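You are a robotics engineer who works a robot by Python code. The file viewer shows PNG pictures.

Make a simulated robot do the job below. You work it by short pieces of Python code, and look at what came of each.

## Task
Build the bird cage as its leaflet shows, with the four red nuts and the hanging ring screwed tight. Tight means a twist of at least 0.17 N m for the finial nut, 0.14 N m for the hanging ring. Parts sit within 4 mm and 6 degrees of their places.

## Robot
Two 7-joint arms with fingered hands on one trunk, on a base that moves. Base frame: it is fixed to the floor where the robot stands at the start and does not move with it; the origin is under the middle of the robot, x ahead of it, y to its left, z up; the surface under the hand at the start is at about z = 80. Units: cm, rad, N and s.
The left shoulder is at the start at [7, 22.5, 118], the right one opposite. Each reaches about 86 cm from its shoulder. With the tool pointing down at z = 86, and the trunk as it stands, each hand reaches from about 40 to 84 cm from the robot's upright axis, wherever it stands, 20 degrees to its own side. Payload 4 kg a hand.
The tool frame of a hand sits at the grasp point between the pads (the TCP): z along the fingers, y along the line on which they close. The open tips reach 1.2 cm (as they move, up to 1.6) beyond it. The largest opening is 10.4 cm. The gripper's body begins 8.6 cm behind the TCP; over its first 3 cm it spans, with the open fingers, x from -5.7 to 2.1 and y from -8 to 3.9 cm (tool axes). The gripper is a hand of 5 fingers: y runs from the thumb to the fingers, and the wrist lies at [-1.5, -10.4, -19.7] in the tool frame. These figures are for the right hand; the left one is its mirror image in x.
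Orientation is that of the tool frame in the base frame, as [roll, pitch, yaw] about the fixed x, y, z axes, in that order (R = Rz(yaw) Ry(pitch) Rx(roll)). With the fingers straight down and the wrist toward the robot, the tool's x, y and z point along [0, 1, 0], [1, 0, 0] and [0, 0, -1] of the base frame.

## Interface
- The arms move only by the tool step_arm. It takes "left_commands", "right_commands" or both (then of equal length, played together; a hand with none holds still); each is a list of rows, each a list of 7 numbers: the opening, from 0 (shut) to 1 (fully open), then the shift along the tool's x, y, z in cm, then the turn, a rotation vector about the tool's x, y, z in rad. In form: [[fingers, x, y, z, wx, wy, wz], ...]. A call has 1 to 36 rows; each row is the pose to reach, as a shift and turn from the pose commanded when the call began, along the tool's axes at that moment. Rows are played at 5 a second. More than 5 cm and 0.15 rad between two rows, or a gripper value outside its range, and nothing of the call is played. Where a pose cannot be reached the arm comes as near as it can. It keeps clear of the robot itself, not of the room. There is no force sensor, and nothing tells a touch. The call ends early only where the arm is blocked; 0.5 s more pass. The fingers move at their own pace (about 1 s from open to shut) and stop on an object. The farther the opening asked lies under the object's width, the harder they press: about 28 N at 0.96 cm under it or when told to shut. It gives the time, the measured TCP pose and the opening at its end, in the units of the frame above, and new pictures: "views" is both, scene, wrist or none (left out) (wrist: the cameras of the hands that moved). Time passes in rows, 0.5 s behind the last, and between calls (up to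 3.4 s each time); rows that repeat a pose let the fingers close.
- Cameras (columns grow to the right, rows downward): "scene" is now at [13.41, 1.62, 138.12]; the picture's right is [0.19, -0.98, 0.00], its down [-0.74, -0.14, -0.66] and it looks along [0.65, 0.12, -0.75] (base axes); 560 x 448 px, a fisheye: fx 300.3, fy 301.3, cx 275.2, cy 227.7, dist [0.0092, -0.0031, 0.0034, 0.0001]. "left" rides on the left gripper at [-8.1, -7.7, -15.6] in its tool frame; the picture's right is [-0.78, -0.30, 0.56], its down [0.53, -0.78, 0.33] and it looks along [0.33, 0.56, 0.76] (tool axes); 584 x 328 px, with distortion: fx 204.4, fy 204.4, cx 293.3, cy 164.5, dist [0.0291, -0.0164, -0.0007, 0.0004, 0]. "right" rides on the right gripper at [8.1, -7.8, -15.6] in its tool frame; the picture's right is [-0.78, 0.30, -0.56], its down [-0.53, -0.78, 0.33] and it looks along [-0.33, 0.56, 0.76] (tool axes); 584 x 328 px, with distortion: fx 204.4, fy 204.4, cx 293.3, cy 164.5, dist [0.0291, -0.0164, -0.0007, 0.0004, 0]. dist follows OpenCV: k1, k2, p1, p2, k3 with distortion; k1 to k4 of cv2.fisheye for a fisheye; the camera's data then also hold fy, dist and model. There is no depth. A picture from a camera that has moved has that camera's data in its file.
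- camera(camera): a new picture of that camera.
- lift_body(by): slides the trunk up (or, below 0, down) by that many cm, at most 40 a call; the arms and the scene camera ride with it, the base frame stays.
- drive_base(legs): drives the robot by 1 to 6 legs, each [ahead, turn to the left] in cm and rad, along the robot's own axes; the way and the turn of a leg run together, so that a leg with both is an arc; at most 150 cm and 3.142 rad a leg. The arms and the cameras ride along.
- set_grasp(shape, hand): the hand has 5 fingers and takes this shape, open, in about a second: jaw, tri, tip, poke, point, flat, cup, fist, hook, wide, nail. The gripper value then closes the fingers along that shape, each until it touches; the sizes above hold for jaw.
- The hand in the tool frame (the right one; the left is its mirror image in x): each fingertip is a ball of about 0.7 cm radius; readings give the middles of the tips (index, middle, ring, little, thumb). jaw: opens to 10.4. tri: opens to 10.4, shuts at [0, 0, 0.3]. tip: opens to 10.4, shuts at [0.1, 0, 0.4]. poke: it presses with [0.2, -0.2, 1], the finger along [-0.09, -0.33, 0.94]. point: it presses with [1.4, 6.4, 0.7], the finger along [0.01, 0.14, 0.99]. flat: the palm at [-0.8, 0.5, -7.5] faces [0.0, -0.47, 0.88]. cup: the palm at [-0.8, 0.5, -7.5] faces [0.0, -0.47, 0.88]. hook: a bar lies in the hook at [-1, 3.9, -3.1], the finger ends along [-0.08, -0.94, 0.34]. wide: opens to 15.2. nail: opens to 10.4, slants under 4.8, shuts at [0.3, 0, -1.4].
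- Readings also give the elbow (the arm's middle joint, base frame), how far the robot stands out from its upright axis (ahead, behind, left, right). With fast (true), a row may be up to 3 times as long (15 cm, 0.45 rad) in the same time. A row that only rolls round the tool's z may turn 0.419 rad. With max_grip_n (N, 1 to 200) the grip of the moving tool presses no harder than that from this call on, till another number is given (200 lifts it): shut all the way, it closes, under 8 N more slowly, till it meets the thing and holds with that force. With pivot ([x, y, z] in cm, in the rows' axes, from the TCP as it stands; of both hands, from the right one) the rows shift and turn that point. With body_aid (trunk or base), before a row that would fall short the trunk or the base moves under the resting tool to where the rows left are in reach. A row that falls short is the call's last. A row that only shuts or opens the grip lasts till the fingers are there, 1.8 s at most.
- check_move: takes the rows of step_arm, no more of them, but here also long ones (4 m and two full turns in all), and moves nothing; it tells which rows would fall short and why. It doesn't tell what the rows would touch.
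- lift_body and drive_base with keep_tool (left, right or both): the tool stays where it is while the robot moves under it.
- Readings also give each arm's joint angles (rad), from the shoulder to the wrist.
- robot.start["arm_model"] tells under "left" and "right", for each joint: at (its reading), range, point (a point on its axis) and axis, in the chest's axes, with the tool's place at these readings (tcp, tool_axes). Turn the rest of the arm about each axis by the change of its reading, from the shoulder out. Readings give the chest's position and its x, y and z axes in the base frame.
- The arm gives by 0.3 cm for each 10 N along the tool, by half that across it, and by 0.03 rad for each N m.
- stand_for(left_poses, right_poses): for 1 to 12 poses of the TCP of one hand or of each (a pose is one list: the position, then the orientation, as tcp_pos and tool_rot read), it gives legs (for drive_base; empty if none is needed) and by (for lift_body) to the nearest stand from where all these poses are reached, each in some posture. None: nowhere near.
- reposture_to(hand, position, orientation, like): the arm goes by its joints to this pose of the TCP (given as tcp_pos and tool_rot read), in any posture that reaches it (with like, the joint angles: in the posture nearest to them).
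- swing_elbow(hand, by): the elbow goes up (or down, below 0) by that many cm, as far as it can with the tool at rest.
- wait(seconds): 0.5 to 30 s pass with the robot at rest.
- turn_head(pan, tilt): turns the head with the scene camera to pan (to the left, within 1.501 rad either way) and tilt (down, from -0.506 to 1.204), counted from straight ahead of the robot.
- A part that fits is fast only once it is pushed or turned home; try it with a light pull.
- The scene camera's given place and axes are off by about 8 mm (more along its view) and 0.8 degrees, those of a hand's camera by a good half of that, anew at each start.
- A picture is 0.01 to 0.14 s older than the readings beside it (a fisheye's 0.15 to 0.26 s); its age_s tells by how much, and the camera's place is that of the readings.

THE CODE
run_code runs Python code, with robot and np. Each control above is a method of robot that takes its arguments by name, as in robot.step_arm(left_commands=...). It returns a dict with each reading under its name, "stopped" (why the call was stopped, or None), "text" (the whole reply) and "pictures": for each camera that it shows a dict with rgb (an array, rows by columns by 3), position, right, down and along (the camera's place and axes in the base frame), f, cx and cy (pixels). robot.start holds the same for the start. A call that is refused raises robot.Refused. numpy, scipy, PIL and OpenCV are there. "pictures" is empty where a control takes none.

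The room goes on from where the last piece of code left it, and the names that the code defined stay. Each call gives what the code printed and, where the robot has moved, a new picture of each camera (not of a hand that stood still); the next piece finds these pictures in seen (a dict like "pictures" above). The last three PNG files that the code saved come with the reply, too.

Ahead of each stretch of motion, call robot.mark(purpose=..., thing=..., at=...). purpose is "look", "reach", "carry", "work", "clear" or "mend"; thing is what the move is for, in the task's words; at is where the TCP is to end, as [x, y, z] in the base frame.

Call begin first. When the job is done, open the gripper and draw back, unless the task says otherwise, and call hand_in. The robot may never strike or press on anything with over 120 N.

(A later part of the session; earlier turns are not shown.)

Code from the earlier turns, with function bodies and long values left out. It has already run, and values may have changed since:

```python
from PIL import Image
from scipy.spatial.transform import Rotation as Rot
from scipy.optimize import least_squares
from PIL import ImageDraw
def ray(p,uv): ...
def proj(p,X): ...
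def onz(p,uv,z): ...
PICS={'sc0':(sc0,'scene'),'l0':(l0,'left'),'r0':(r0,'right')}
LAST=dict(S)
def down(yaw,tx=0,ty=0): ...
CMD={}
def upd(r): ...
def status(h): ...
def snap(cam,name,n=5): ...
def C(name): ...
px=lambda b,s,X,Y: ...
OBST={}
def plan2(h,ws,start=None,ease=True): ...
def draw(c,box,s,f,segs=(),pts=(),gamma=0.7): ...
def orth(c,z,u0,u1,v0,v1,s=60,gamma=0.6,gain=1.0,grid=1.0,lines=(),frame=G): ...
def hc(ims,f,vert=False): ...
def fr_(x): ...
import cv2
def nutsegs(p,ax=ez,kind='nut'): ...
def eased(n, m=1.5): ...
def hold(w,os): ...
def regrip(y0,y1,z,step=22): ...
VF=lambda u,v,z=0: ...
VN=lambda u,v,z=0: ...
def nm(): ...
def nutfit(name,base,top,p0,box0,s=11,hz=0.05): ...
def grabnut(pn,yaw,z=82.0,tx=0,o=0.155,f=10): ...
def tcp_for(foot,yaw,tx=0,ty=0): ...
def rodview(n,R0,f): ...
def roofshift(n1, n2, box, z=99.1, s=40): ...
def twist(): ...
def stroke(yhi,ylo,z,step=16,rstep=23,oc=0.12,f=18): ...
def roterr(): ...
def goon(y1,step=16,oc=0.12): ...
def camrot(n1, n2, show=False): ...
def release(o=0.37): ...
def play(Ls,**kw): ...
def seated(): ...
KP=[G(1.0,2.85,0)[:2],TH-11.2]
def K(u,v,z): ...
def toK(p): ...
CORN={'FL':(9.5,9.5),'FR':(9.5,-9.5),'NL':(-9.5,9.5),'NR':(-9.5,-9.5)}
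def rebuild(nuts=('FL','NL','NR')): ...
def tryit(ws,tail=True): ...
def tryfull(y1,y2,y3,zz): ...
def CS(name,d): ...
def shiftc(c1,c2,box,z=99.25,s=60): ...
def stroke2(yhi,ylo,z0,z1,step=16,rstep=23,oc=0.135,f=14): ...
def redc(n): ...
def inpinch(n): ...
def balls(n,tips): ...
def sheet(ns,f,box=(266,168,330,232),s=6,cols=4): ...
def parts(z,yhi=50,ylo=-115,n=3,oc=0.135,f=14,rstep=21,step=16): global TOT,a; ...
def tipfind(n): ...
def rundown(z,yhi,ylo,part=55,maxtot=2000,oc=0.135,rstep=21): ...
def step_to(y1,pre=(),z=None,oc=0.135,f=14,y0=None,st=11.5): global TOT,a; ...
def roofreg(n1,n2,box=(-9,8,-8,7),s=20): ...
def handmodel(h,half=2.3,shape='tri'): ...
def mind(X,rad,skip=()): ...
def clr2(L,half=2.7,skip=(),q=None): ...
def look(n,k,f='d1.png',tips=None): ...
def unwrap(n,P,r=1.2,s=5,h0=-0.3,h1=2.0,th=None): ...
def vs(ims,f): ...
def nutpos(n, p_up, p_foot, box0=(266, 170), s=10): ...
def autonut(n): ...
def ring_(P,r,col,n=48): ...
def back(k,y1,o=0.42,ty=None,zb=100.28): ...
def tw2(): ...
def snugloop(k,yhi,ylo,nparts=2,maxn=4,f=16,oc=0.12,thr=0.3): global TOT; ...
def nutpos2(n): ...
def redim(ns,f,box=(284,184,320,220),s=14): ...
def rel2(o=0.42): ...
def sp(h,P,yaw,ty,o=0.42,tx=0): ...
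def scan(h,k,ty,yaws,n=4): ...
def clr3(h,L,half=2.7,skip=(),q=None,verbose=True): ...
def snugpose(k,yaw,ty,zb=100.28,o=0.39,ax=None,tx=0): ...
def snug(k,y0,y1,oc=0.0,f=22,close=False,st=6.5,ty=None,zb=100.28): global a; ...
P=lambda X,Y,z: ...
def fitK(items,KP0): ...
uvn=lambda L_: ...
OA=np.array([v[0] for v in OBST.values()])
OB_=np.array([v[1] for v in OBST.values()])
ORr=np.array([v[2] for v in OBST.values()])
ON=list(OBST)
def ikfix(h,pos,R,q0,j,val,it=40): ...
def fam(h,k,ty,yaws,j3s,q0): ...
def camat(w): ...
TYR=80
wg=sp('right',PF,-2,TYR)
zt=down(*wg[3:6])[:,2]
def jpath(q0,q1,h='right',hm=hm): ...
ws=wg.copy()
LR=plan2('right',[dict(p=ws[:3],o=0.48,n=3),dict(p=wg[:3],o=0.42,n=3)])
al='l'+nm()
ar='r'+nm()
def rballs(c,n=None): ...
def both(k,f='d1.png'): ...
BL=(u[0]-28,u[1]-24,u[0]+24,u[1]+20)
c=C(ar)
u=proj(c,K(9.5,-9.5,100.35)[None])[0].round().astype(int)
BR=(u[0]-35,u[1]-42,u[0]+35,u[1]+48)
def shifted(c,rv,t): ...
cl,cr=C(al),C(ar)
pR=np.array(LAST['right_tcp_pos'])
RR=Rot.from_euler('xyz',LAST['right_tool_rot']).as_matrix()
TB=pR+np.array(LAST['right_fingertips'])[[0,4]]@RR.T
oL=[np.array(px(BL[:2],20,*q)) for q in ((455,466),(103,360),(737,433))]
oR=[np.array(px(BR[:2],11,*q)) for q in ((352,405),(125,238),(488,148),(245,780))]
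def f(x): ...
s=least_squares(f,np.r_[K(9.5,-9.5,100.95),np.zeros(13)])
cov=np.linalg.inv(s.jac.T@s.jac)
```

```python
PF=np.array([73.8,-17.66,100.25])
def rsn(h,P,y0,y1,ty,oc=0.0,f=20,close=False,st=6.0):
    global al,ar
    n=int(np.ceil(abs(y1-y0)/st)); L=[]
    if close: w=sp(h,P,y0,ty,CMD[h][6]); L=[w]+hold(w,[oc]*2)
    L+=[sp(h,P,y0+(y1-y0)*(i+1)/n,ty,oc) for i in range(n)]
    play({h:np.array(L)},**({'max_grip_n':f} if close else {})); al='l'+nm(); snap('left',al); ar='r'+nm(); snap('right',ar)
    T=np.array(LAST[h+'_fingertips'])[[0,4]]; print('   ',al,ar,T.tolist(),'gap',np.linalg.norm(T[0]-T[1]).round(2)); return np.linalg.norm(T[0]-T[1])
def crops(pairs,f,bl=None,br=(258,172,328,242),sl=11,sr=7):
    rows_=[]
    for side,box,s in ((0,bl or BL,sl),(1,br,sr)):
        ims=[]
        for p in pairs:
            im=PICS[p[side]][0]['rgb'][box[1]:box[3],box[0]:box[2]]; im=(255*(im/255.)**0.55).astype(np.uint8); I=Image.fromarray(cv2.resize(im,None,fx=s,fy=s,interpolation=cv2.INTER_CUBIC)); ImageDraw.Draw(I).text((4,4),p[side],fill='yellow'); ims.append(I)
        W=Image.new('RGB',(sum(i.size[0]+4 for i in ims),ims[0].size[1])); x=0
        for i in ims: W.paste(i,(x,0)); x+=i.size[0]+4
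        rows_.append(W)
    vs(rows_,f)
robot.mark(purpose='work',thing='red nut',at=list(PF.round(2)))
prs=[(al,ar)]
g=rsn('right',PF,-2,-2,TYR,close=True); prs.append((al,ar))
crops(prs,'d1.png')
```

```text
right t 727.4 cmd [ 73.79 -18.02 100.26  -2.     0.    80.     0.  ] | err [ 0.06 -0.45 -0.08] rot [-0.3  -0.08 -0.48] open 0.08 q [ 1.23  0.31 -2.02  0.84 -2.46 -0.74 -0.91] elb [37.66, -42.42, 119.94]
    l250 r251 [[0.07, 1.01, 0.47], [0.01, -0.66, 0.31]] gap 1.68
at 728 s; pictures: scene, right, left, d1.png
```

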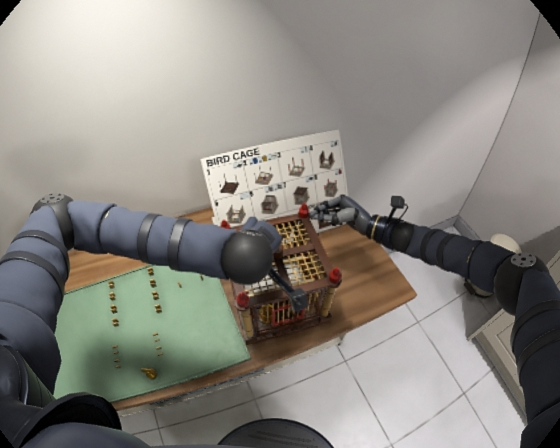

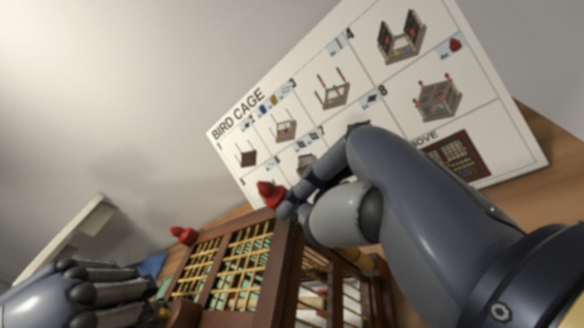

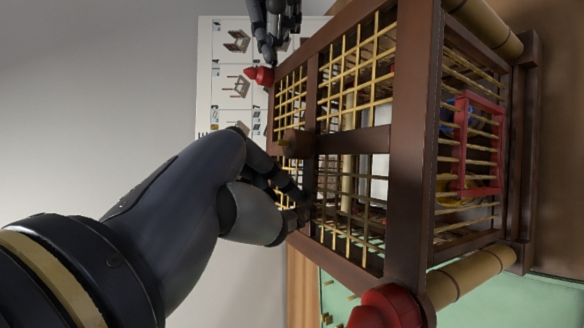

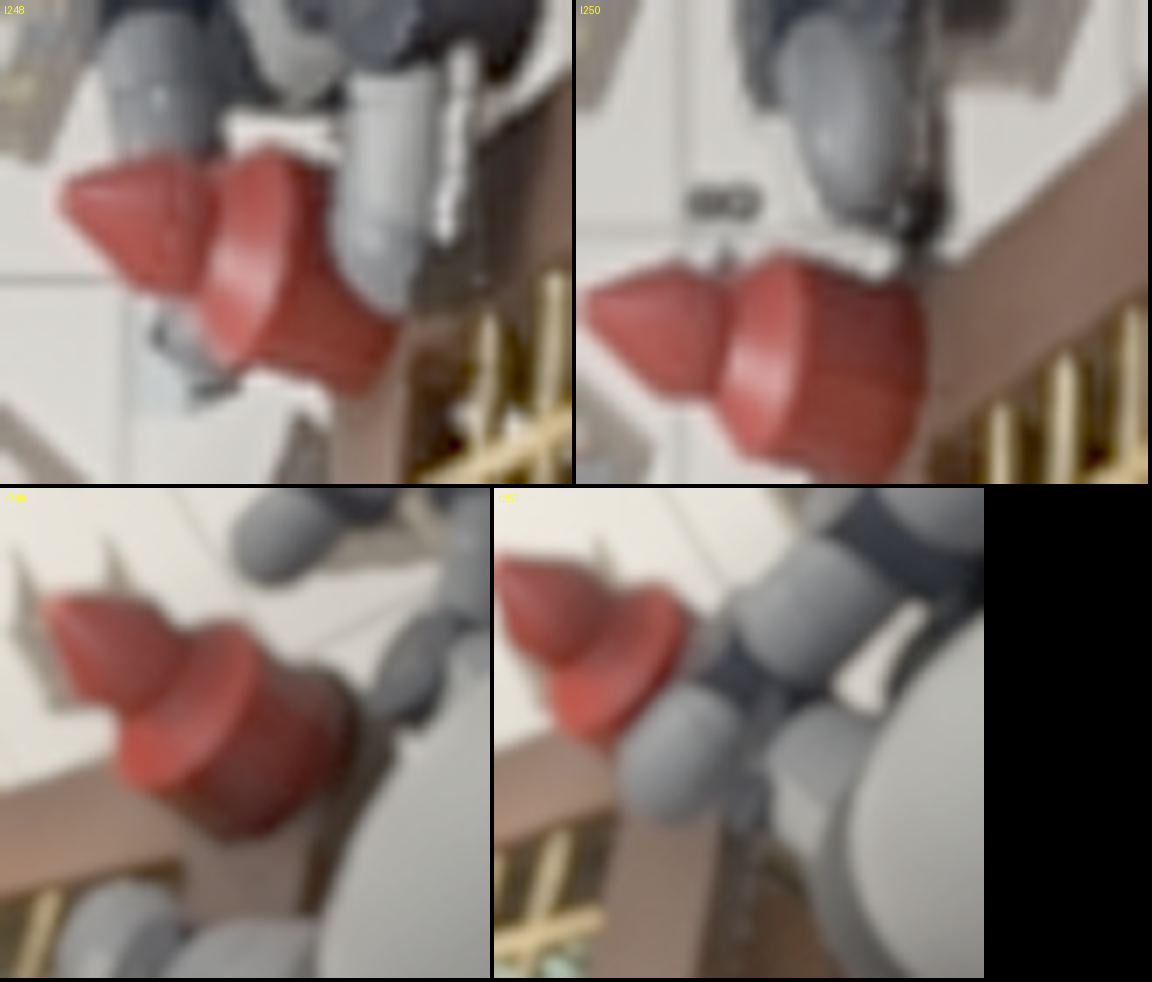

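```python
robot.mark(purpose='mend',thing='red nut',at=list(PF.round(2)))
play({'right':np.array(hold(CMD['right'],[0.45]))}); status('left')
al='l'+nm(); snap('left',al); ar='r'+nm(); snap('right',ar); s_='s'+nm(); snap('scene',s_); print(al,ar,s_,LAST['left_fingertips'],LAST['right_fingertips'])
c=C(s_); S=[]
for k,(u,v) in CORN.items(): S+=[(K(u,v,99.3),K(u,v,103.2),'cyan')]
draw(c,(190,170,380,350),5,'d1.png',S,[],gamma=0.7)
hc([orth(C(n),99.3,-12,12,-12,12,28,0.55,1.2,2,frame=K) for n in ('l248',al)],'d2.png')
```

```text
right t 730.0 cmd [ 73.79 -18.02 100.26  -2.     0.    80.     0.45] | err [-0.01  0.05  0.04] rot [-0.19 -0.12 -0.07] open 4.65 q [ 1.23  0.3  -2.02  0.84 -2.46 -0.74 -0.91] elb [37.98, -41.96, 120.03]
left t 730.0 cmd [ 62.65  -2.83  99.79 -40.    -0.    28.     0.03] | err [ 0.15 -0.08  0.71] rot [ 0.56 -0.7   0.61] open 0.35 q [ 1.25  0.66 -1.68  2.14  0.4  -1.58  1.  ] elb [55.59, 28.0, 122.63]
l252 r253 s254 [[0.01, 1.21, 0.52], [0.89, -0.31, -4.71], [2.59, -0.68, -5.52], [3.72, -0.73, -6.19], [0.04, -1.02, 0.29]] [[-0.05, 3.02, 0.42], [-0.89, -0.41, -4.69], [-2.53, -0.79, -5.49], [-3.63, -0.77, -6.2], [-0.04, -3.2, 0.23]]
at 735 s; pictures: scene, right, d1.png, d2.png
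```

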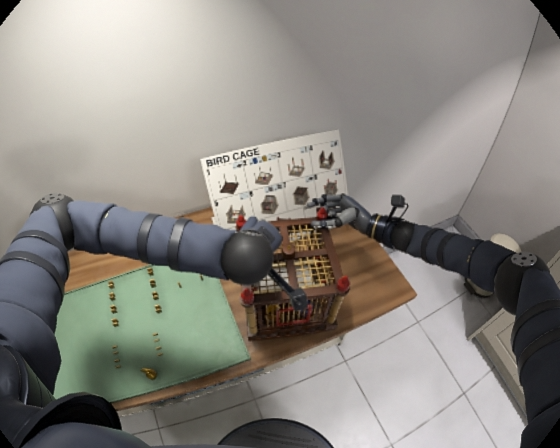

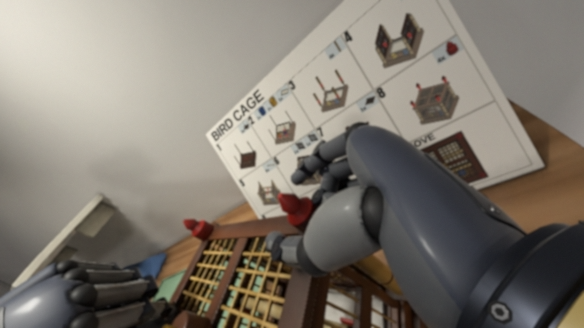

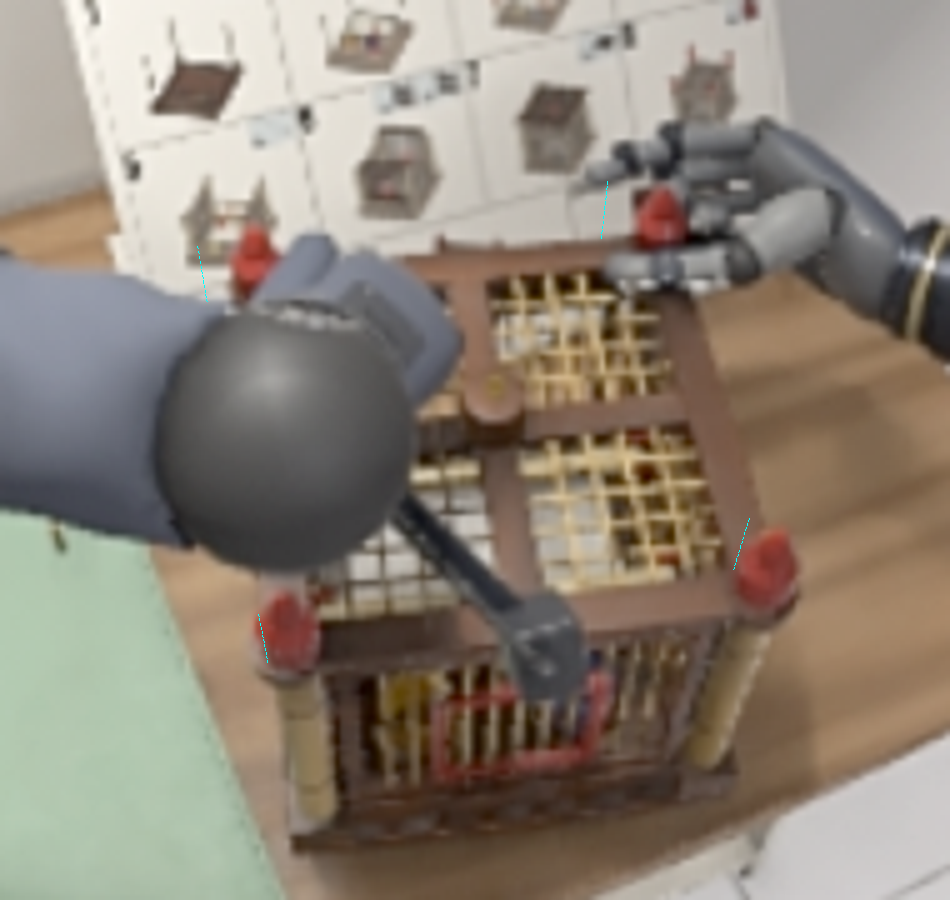

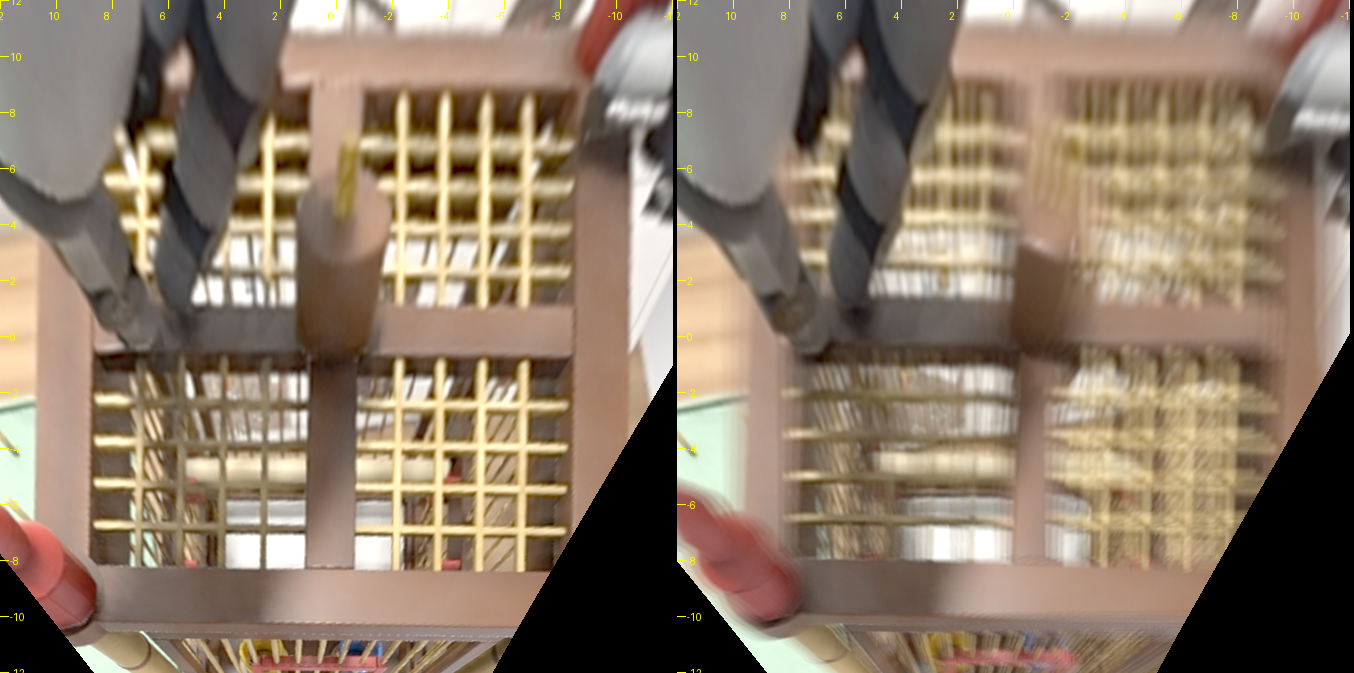

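```python
ns=[]
for i in range(3):
    n='l'+nm(); snap('left',n); ns.append(n); print(PICS[n][0]['read']['time_s'],PICS[n][0]['read']['left_tcp_pos'],PICS[n][0]['read']['left_fingertips'][0])
hc([Image.fromarray(PICS[n][0]['rgb']) for n in (al,ns[0])],'d1.png'); hc([Image.fromarray(PICS[n][0]['rgb']) for n in ns[1:]],'d2.png')
```

```text
730.0 [62.8, -2.91, 100.5] [0.01, 1.21, 0.52]
730.0 [62.8, -2.91, 100.5] [0.01, 1.21, 0.52]
730.0 [62.8, -2.91, 100.5] [0.01, 1.21, 0.52]
at 735 s; pictures: d1.png, d2.png
```

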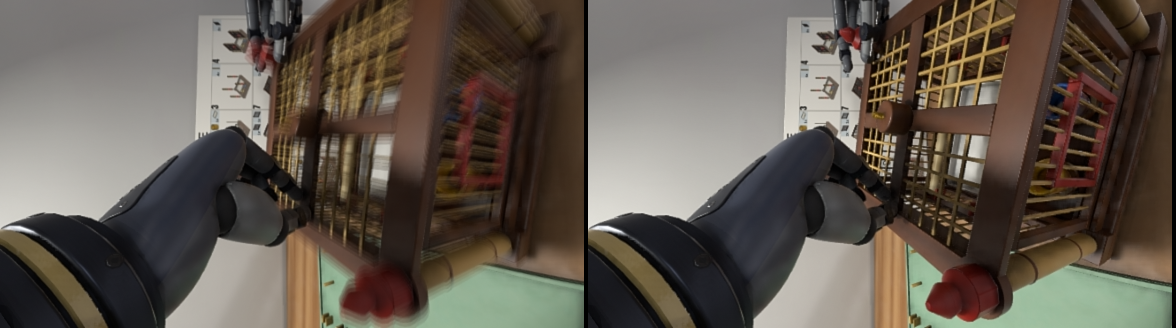

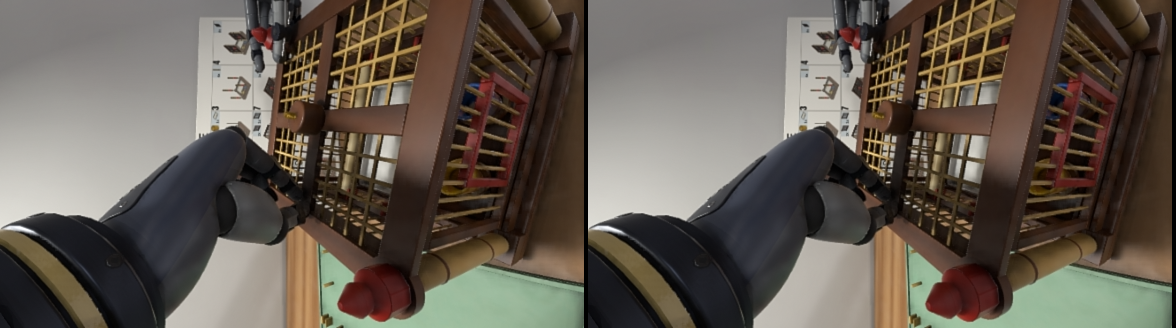

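```python
s_='s'+nm(); snap('scene',s_); al=ns[-1]; print(s_,al)
draw(C(s_),(190,170,380,350),5,'d1.png',[],[],gamma=0.7)
draw(C(al),(230,0,584,328),3,'d2.png',[],[],gamma=0.6)
draw(C('l248'),(230,0,584,328),3,'d3.png',[],[],gamma=0.6)
```

```text
s258 l257
at 735 s; pictures: d1.png, d2.png, d3.png
```

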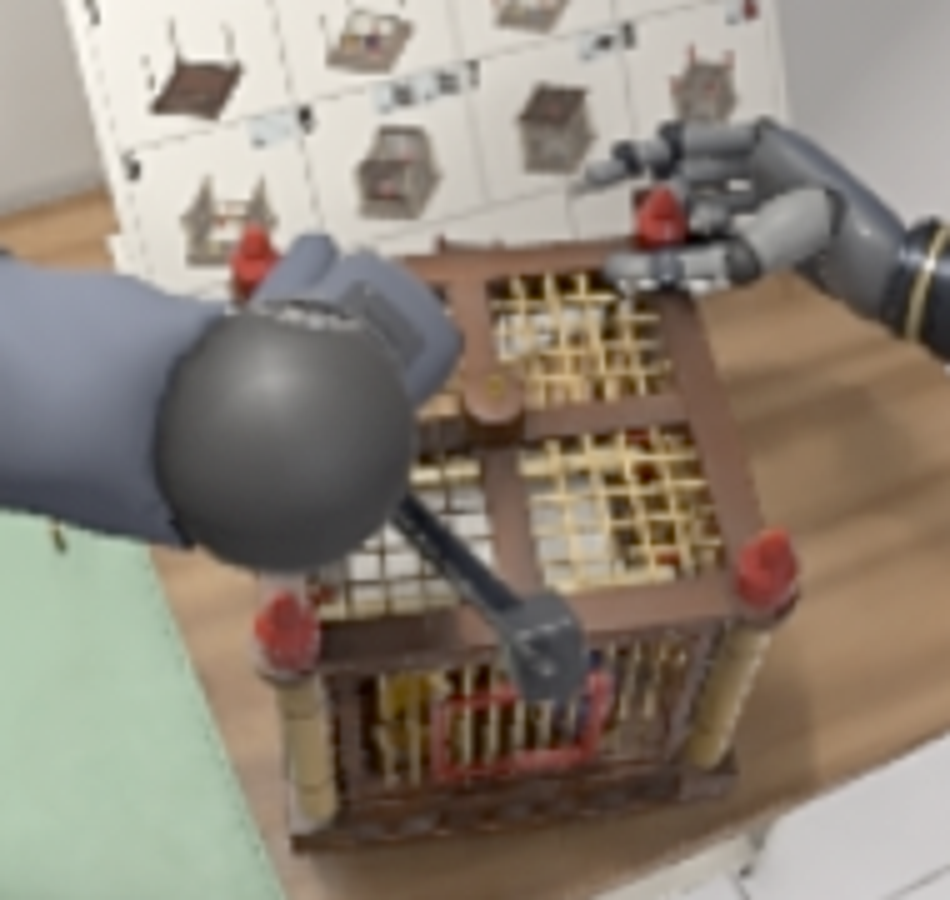

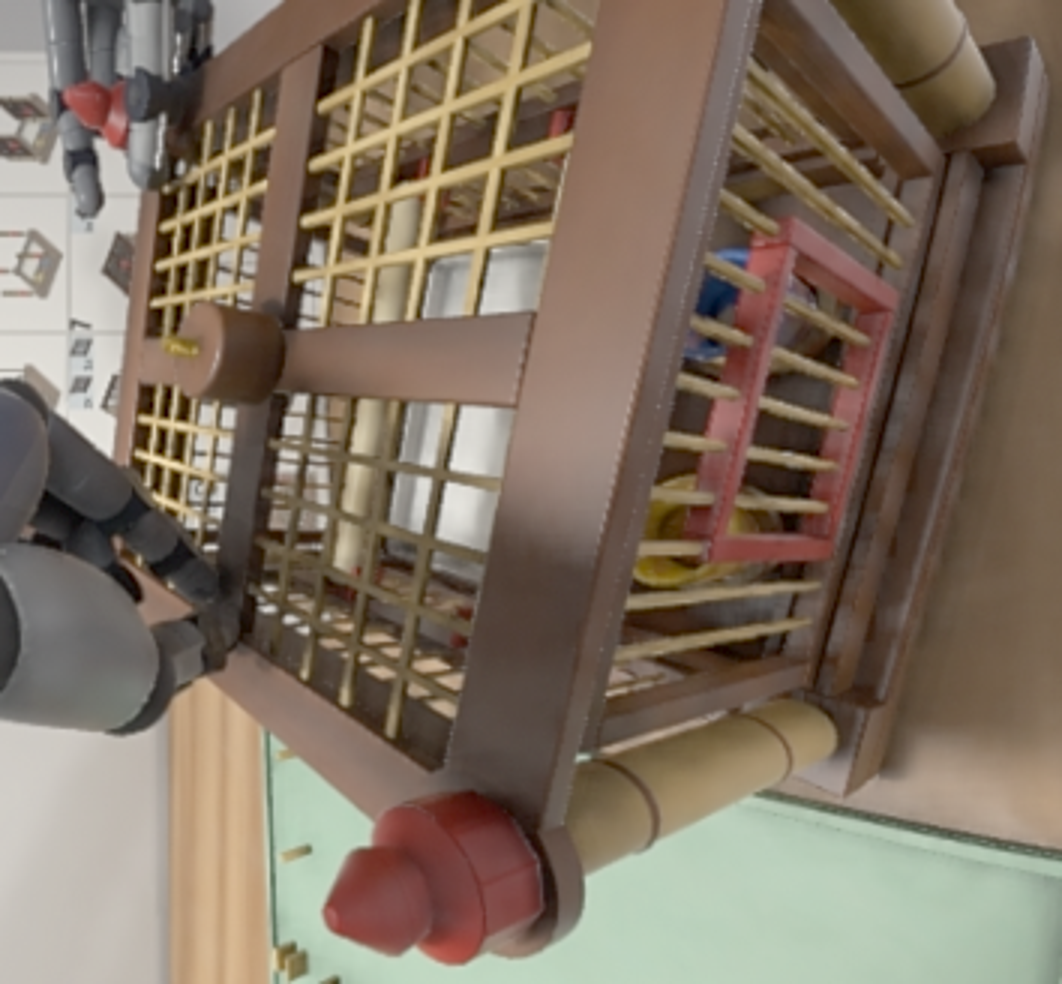

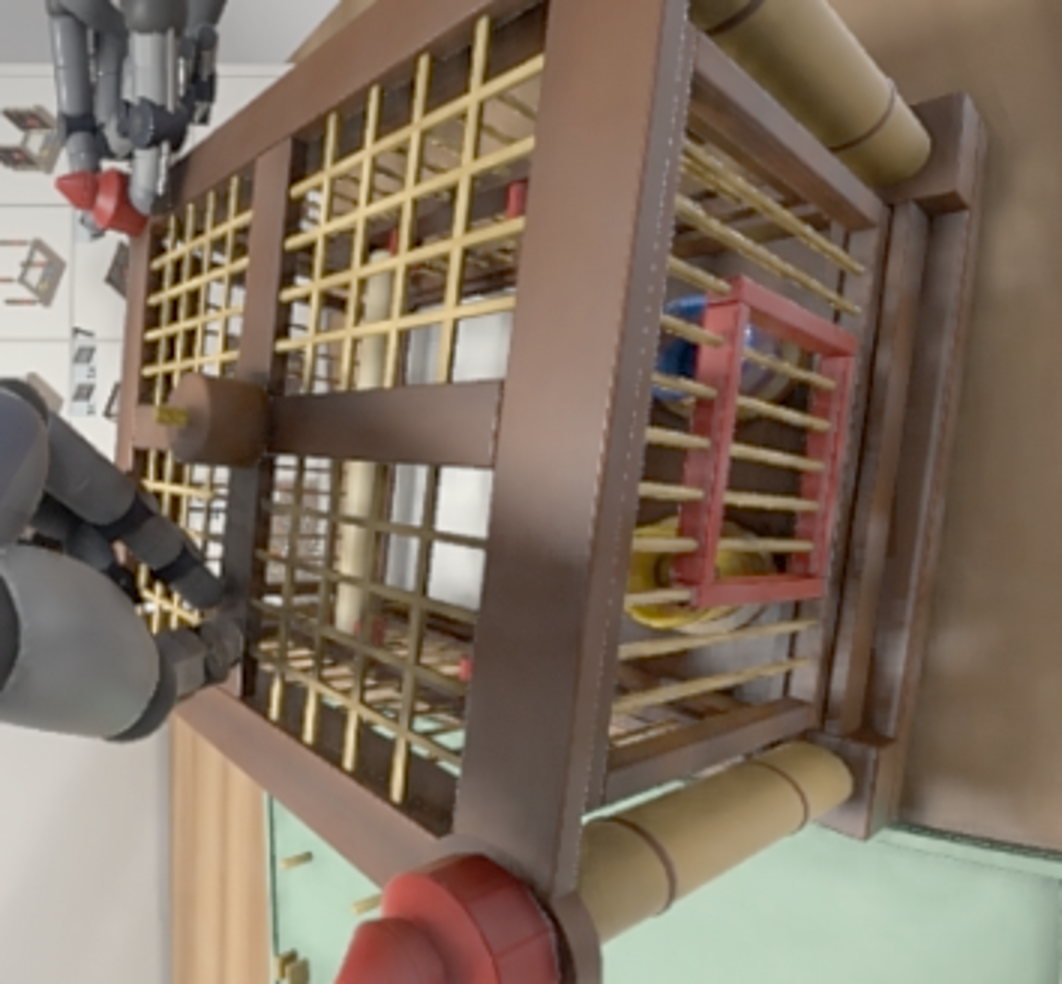

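```python
c1,c2=C('l248'),C(al); q=lambda X,Y:np.array(px((230,0),3,X,Y))
def onu(c,uv,u):
    d=ray(c,uv); o=np.array(c['position']); a_=toK(o)[0]; b_=toK(o+d)[0]; return o+d*(u-a_)/(b_-a_)
M=[(onz(c1,q(452,835),99.3),q(443,770)),(onz(c1,q(492,467),99.3),q(517,404)),(onz(c1,q(503,380),99.3),q(533,313)),(onz(c1,q(292,138),99.3),q(325,44)),
   (onu(c1,q(965,93),-11),q(1033,38)),(onu(c1,q(868,838),-11),q(848,795)),(onu(c1,q(740,277),-9.8),q(792,217)),(onu(c1,q(855,328),-9.8),q(897,290)),(onu(c1,q(822,595),-9.8),q(832,555)),
   (onu(c1,q(158,416),0),q(165,345)),(onu(c1,q(56,182),9.5),q(64,97))]
for X,_ in M: print(toK(X).round(1),end=' ')
O=K(0,0,81); X=np.array([m[0] for m in M]); U=np.array([m[1] for m in M])
def f(x): return (proj(c2,Rot.from_rotvec(x[3:]).apply(X-O)+O+x[:3])-U).ravel()
s=least_squares(f,np.zeros(6)); print('\nshift',s.x[:3].round(2),'rot',np.degrees(s.x[3:]).round(2),'rms',np.sqrt(np.mean(s.fun**2)).round(2))
cs=C(s_); P=lambda X,Y,z:onz(cs,px((190,170),5,X,Y),z)
print('NL',P(288,635,100.9),'NR',P(766,573,100.9),'FR',P(661,222,100.9),'FL',P(255,266,100.9),'boss',P(494,398,101.35))
for k in CORN: print(k,(Rot.from_rotvec(s.x[3:]).apply(K(*CORN[k],100.9)-O)+O+s.x[:3]).round(2))
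```

```text
[-8.2  8.6 99.3] [-8.2  1.1 99.3] [-8.3 -0.6 99.3] [-0.7 -8.3 99.3] [-11.  -10.5  83.9] [-11.   10.5  84.6] [-9.8 -3.4 93.8] [-9.8 -3.7 86.4] [-9.8  3.7 86.4] [ -0.    0.2 102.6] [  9.5  -9.5 103.3] 
shift [-0.38 -1.62 -0.  ] rot [ 0.3   0.13 -4.52] rms 0.79
NL [ 53.17  -1.5  100.9 ] NR [ 53.73 -20.24 100.9 ] FR [ 73.11 -20.02 100.9 ] FL [ 72.35  -0.92 100.9 ] boss [ 63.28 -10.69 101.35]
FL [ 72.28  -0.95 100.93]
FR [ 72.84 -19.94 100.83]
NL [ 53.29  -1.51 100.97]
NR [ 53.85 -20.5  100.86]
at 735 s; pictures: none, as the robot has not moved
```

```python
KP[0]=np.array([63.1,-10.68]); KP[1]=1.7
def reob():
    global OA,OB_,ORr,ON
    rebuild(nuts=('FL','NL','NR','FR')); OA=np.array([v[0] for v in OBST.values()]); OB_=np.array([v[1] for v in OBST.values()]); ORr=np.array([v[2] for v in OBST.values()]); ON=list(OBST)
reob(); print(K(9.5,-9.5,0))
PF=np.r_[K(9.5,-9.5,0)[:2]+[-0.08,-0.12],100.25]
wl=CMD['left'].copy(); Ll=[np.r_[wl[:2],wl[2]+dz,wl[3:]] for dz in (0.5,1.2,1.8,2.0)]
w1=sp('right',PF,-4,TYR,0.45); LR=plan2('right',[dict(p=w1[:3],yaw=-4,n=4)])
robot.mark(purpose='mend',thing='red nut',at=list(w1[:3].round(2)))
play({'left':np.array(Ll),'right':np.array(LR)})
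al='l'+nm(); snap('left',al); ar='r'+nm(); snap('right',ar); print(al,ar,LAST['right_fingertips'])
c=C(al); u=proj(c,K(9.5,-9.5,100.35)[None])[0].round().astype(int); BL=(int(u[0]-28),int(u[1]-24),int(u[0]+24),int(u[1]+20)); print(BL)
draw(c,BL,20,'d1.png',[],[],gamma=0.6); draw(C(ar),BR,11,'d2.png',[],[],gamma=0.6)
```

```text
[ 72.88 -19.89   0.  ]
left t 737.2 cmd [ 62.65  -2.83 101.79 -40.    -0.    28.     0.03] | err [ 0.05 -0.07 -0.07] rot [ 0.17 -0.18  0.  ] open 0.34 q [ 1.26  0.67 -1.65  2.17  0.43 -1.59  0.98] elb [55.37, 27.97, 123.19]
right t 737.2 cmd [ 72.77 -20.38 100.26  -4.     0.    80.     0.45] | err [-0.06 -0.14 -0.17] rot [-0.12  0.1   0.14] open 4.6 q [ 1.24  0.39 -2.    0.93 -2.45 -0.71 -0.95] elb [36.15, -44.58, 120.52]
l259 r260 [[-0.05, 3.02, 0.42], [-0.89, -0.41, -4.69], [-2.53, -0.79, -5.49], [-3.63, -0.77, -6.2], [0.03, -3.12, 0.27]]
(255, 20, 307, 64)
at 737 s; pictures: scene, right, left, d1.png, d2.png
```

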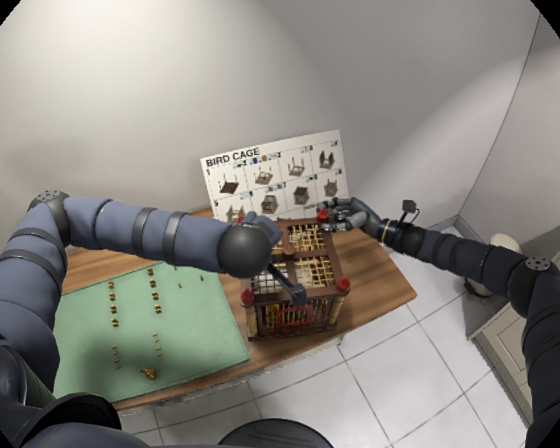

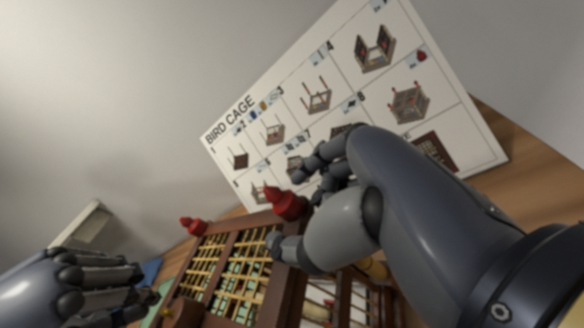

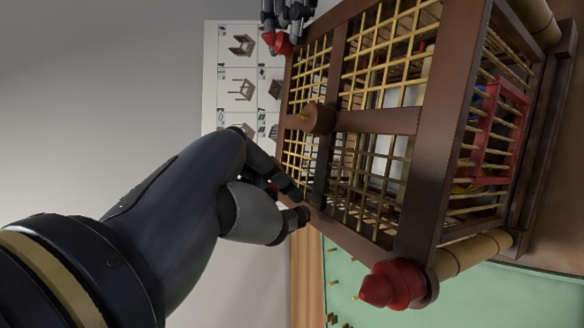

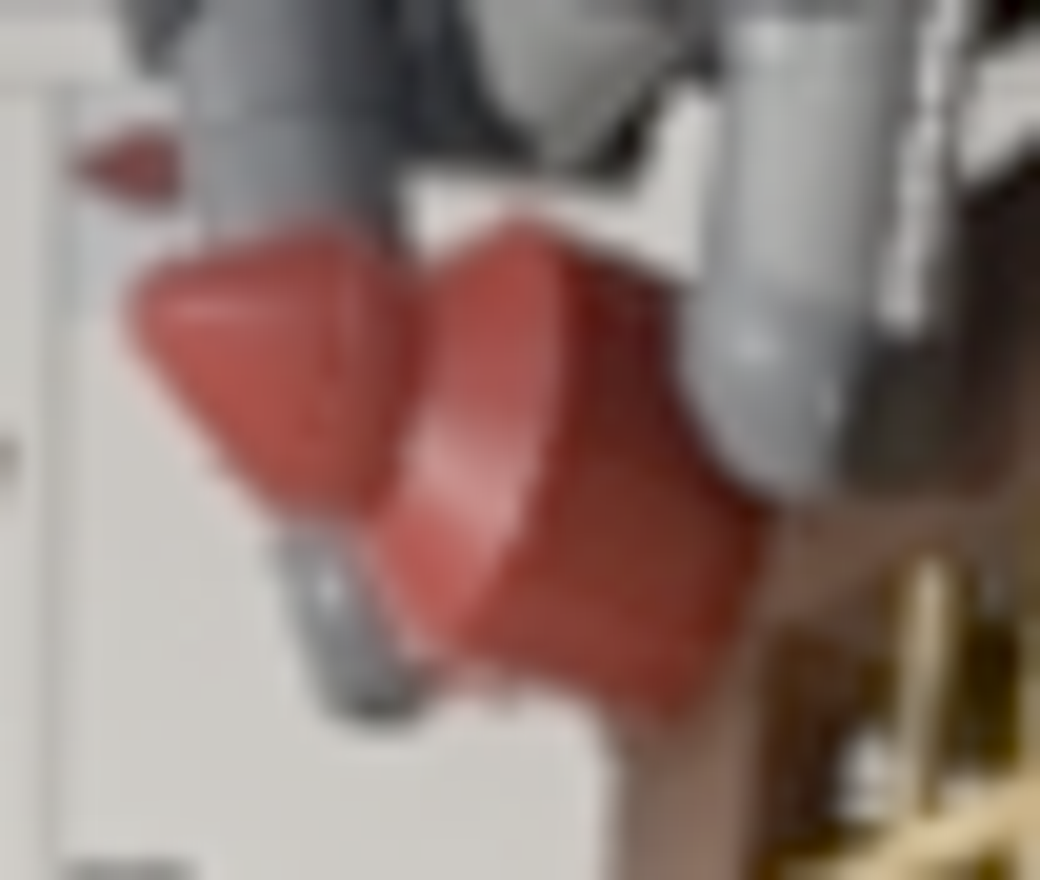

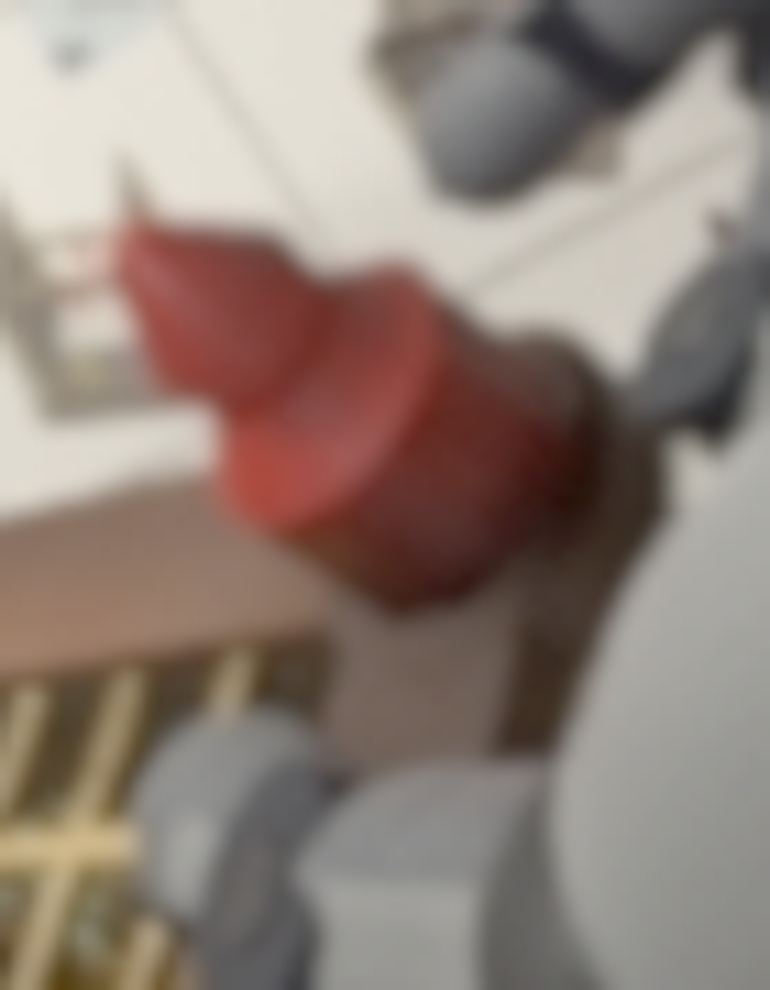

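```python
def solve2(oL,oR):
    cl,cr=C(al),C(ar); pR=np.array(LAST['right_tcp_pos']); RR=Rot.from_euler('xyz',LAST['right_tool_rot']).as_matrix(); TB=pR+np.array(LAST['right_fingertips'])[[0,4]]@RR.T
    oL=np.array([px(BL[:2],20,*q) for q in oL]); oR=np.array([px(BR[:2],11,*q) for q in oR])
    def f(x):
        N=x[:3]; c1=shifted(cl,x[3:6],x[6:9]); c2=shifted(cr,x[9:12],x[12:15]); tip=N+[0,0,2.35+x[15]]; Q=np.array([N,tip,TB[0]+x[16:19],TB[1]+x[19:22]])
        return np.r_[(proj(c1,Q)-oL).ravel()/0.4,(proj(c2,Q)-oR).ravel()/0.6,x[3:6]/0.008,x[6:9]/0.3,x[9:12]/0.008,x[12:15]/0.3,x[15]/0.1,x[16:22]/0.07]
    s=least_squares(f,np.r_[K(9.5,-9.5,100.95),np.zeros(19)]); x=s.x; mid=TB.mean(0)+(x[16:19]+x[19:22])/2
    print(x.round(2),s.fun[:16].round(1)); print('ring centre - ball middle',(x[:3]-mid).round(2),'tool',(RR.T@(x[:3]-[0,0,x[2]-mid[2]]-mid)).round(2)); return x[:3]-mid
d=solve2([(483,441),(125,305),(368,628),(813,368)],[(332,398),(115,232),(482,130),(230,805)])
```

```text
[ 72.67 -20.35 100.65   0.     0.01  -0.01  -0.1   -0.27  -0.14  -0.    -0.     0.    -0.21  -0.18  -0.25  -0.     0.01  -0.     0.02   0.     0.03
   0.  ] [ 0.2  0.2  0.  -0.3  0.4 -0.  -0.5 -0.1 -0.  -0.5 -0.1  0.2 -0.2 -0.1  0.4  0.4]
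ring centre - ball middle [-0.03 -0.19  0.62] tool [-0.03 -0.01 -0.18]
at 737 s; pictures: none, as the robot has not moved
```

```python
def tipsR(tag=''):
    T=np.array(LAST['right_fingertips'])[[0,4]]; print(tag,LAST['time_s'],T.tolist(),'gap',np.linalg.norm(T[0]-T[1]).round(2),'open',LAST['right_opening'],'err',(np.array(LAST['right_tcp_pos'])-CMD['right'][:3]).round(2))
def pics():
    global al,ar
    al='l'+nm(); snap('left',al); ar='r'+nm(); snap('right',ar); return (al,ar)
prs=[(al,ar)]
robot.mark(purpose='work',thing='red nut',at=list(CMD['right'][:3].round(2)))
play({'right':np.array(hold(CMD['right'],[0.0]))},max_grip_n=6); tipsR('6N'); prs.append(pics())
upd(robot.wait(seconds=0.5)); tipsR('wait'); prs.append(pics())
crops(prs,'d1.png',sl=9,sr=6)
```

```text
right t 738.7 cmd [ 72.77 -20.38 100.26  -4.     0.    80.     0.  ] | err [-0.01 -0.15 -0.16] rot [-0.12  0.16 -0.04] open 2.05 q [ 1.24  0.39 -2.    0.93 -2.45 -0.71 -0.95] elb [35.9, -44.41, 120.52]
6N 738.7 [[0.0, 1.71, 0.39], [0.02, -1.83, 0.34]] gap 3.54 open 2.05 err [-0.01 -0.15 -0.16]
wait 739.2 [[0.07, 1.64, 0.38], [0.02, -1.83, 0.34]] gap 3.47 open 1.87 err [-0.02 -0.17 -0.19]
at 739 s; pictures: scene, right, d1.png
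```

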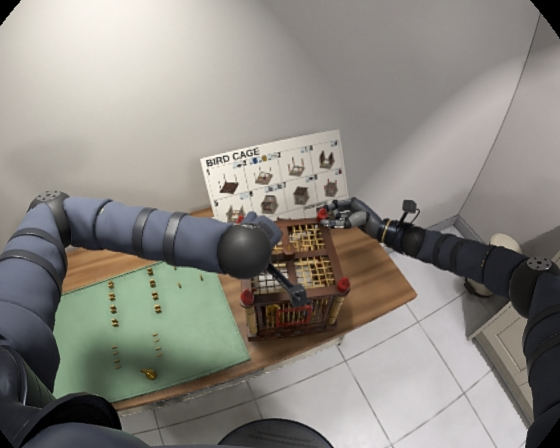

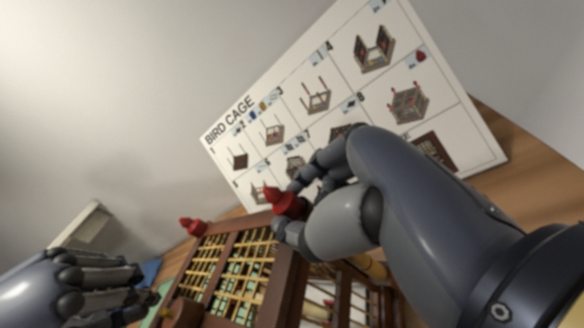

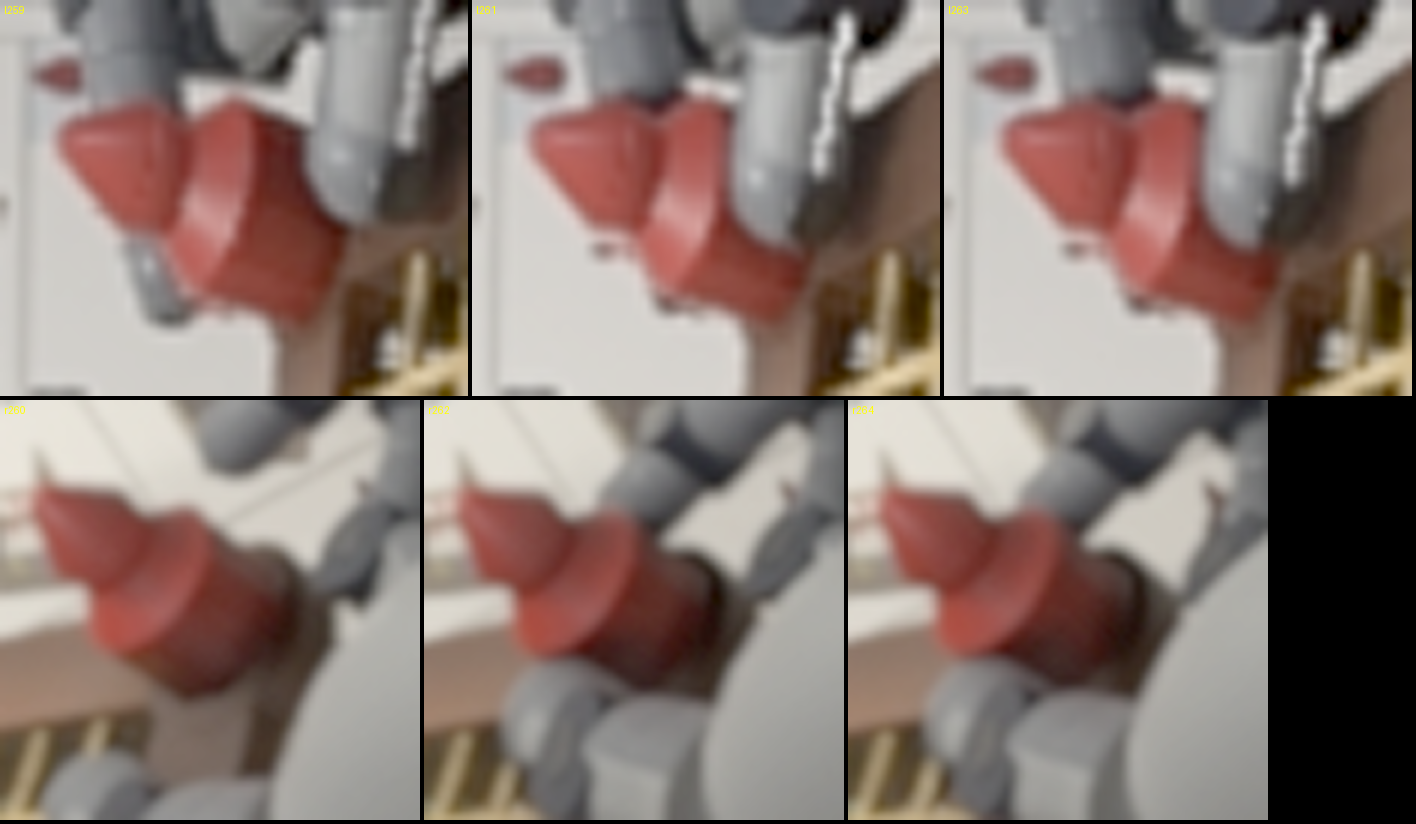

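```python
Lt=[sp('right',PF,y,TYR,0) for y in np.arange(-12,-45,-8)]; clr3('right',Lt,1.7,skip=('nutFR',))
def rerr():
    R=Rot.from_euler('xyz',LAST['right_tool_rot']).as_matrix(); return np.degrees(Rot.from_matrix(R@down(*CMD['right'][3:6]).T).as_rotvec()).round(2)
prs=[(al,ar)]
play({'right':np.array(hold(CMD['right'],[0.0])+Lt[:2])},max_grip_n=12); tipsR('turn'); prs.append(pics())
upd(robot.wait(seconds=0.5)); tipsR('wait'); print(rerr()); prs.append(pics())
crops(prs,'d1.png',sl=9,sr=6)
```

```text
worst (0.35, 'roof_0', 3, [-0.0, -2.9, -2.2]) margin 0.26 ikerr 0.0 j6 [-0.5 -0.3 -0.   0.3  0.3] dq 0.56 wrist-sh 49 q [ 0.21 -0.01 -0.3   1.51 -2.6   0.32 -2.16] elb [ 20. -27. 100.]
right t 740.3 cmd [ 72.67 -20.36 100.26 -20.     0.    80.     0.  ] | err [-0.01  0.12 -0.01] rot [-0.12  0.05  0.11] open 1.8 q [ 0.98  0.54 -1.54  1.27 -2.24 -0.27 -1.45] elb [30.49, -47.07, 114.92]
turn 740.3 [[-0.01, 1.71, 0.42], [-0.06, -1.48, 0.25]] gap 3.19 open 1.8 err [-0.01  0.12 -0.01]
wait 740.8 [[-0.01, 1.71, 0.42], [-0.06, -1.48, 0.25]] gap 3.19 open 1.8 err [-0.01  0.11 -0.02]
[ 0.01 -0.09  0.05]
at 741 s; pictures: scene, right, d1.png
```

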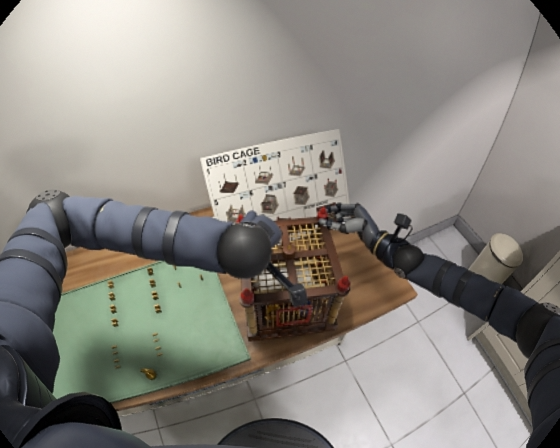

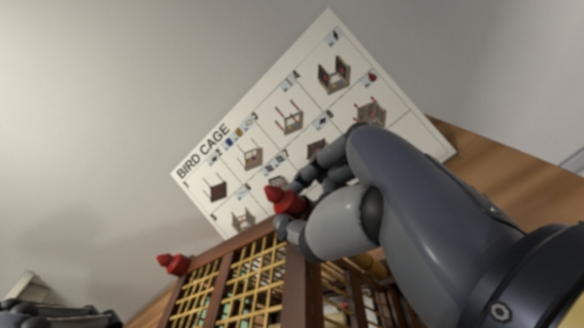

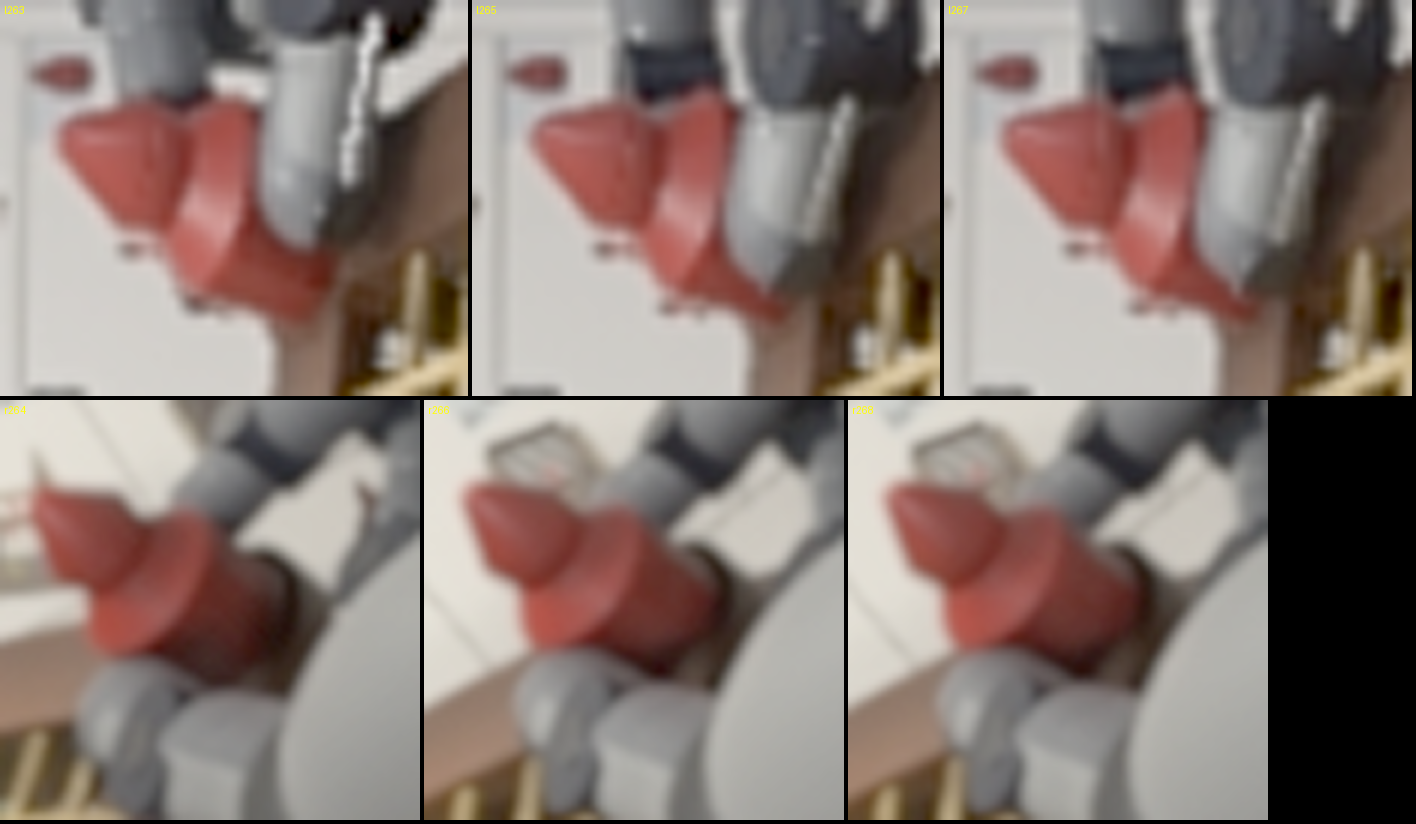

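```python
prs=[(al,ar)]; w=CMD['right'].copy(); w[2]+=0.35
play({'right':np.array([w])}); tipsR('up'); prs.append(pics())
upd(robot.wait(seconds=1.0)); tipsR('wait'); prs.append(pics())
crops(prs,'d1.png',bl=(268,24,306,60),sl=13,sr=7)
def flow(n1,n2,pts,win=7):
    g=lambda n:cv2.cvtColor(PICS[n][0]['rgb'],cv2.COLOR_RGB2GRAY); P=np.array(pts,np.float32).reshape(-1,1,2)
    Q,st,_=cv2.calcOpticalFlowPyrLK(g(n1),g(n2),P,None,winSize=(win,win),maxLevel=1); return (Q-P)[:,0].round(2).tolist()
pts=[(263,35),(285,47),(288,50),(296,32),(290,28),(285,12),(295,10)]
print('nut tip, ball, ball, link, joint, hand, hand')
for p in prs[1:]: print(flow(prs[0][0],p[0],pts))
```

```text
right t 741.4 cmd [ 72.67 -20.36 100.61 -20.     0.    80.     0.  ] | err [ 0.04  0.02 -0.24] rot [-0.25  0.02  0.1 ] open 1.78 q [ 0.98  0.54 -1.54  1.27 -2.24 -0.26 -1.44] elb [30.45, -47.26, 115.13]
up 741.4 [[-0.01, 1.71, 0.42], [-0.12, -1.51, 0.17]] gap 3.23 open 1.78 err [ 0.04  0.02 -0.24]
wait 742.4 [[-0.01, 1.71, 0.42], [-0.09, -1.56, 0.25]] gap 3.28 open 1.87 err [ 0.08  0.01 -0.2 ]
nut tip, ball, ball, link, joint, hand, hand
[[-0.14000000059604645, 0.09000000357627869], [-0.47999998927116394, 0.2199999988079071], [-0.3499999940395355, 0.10999999940395355], [-0.5699999928474426, -0.15000000596046448], [-0.5299999713897705, -0.09000000357627869], [-0.9700000286102295, 0.14000000059604645], [-0.550000011920929, 0.3100000023841858]]
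[[-0.11999999731779099, 0.11999999731779099], [-0.7799999713897705, -0.019999999552965164], [-0.6399999856948853, -0.10999999940395355], [-0.7400000095367432, -0.49000000953674316], [-0.8299999833106995, -0.2800000011920929], [-1.5099999904632568, -0.23999999463558197], [-0.6700000166893005, -1.440000057220459]]
at 742 s; pictures: scene, d1.png
```

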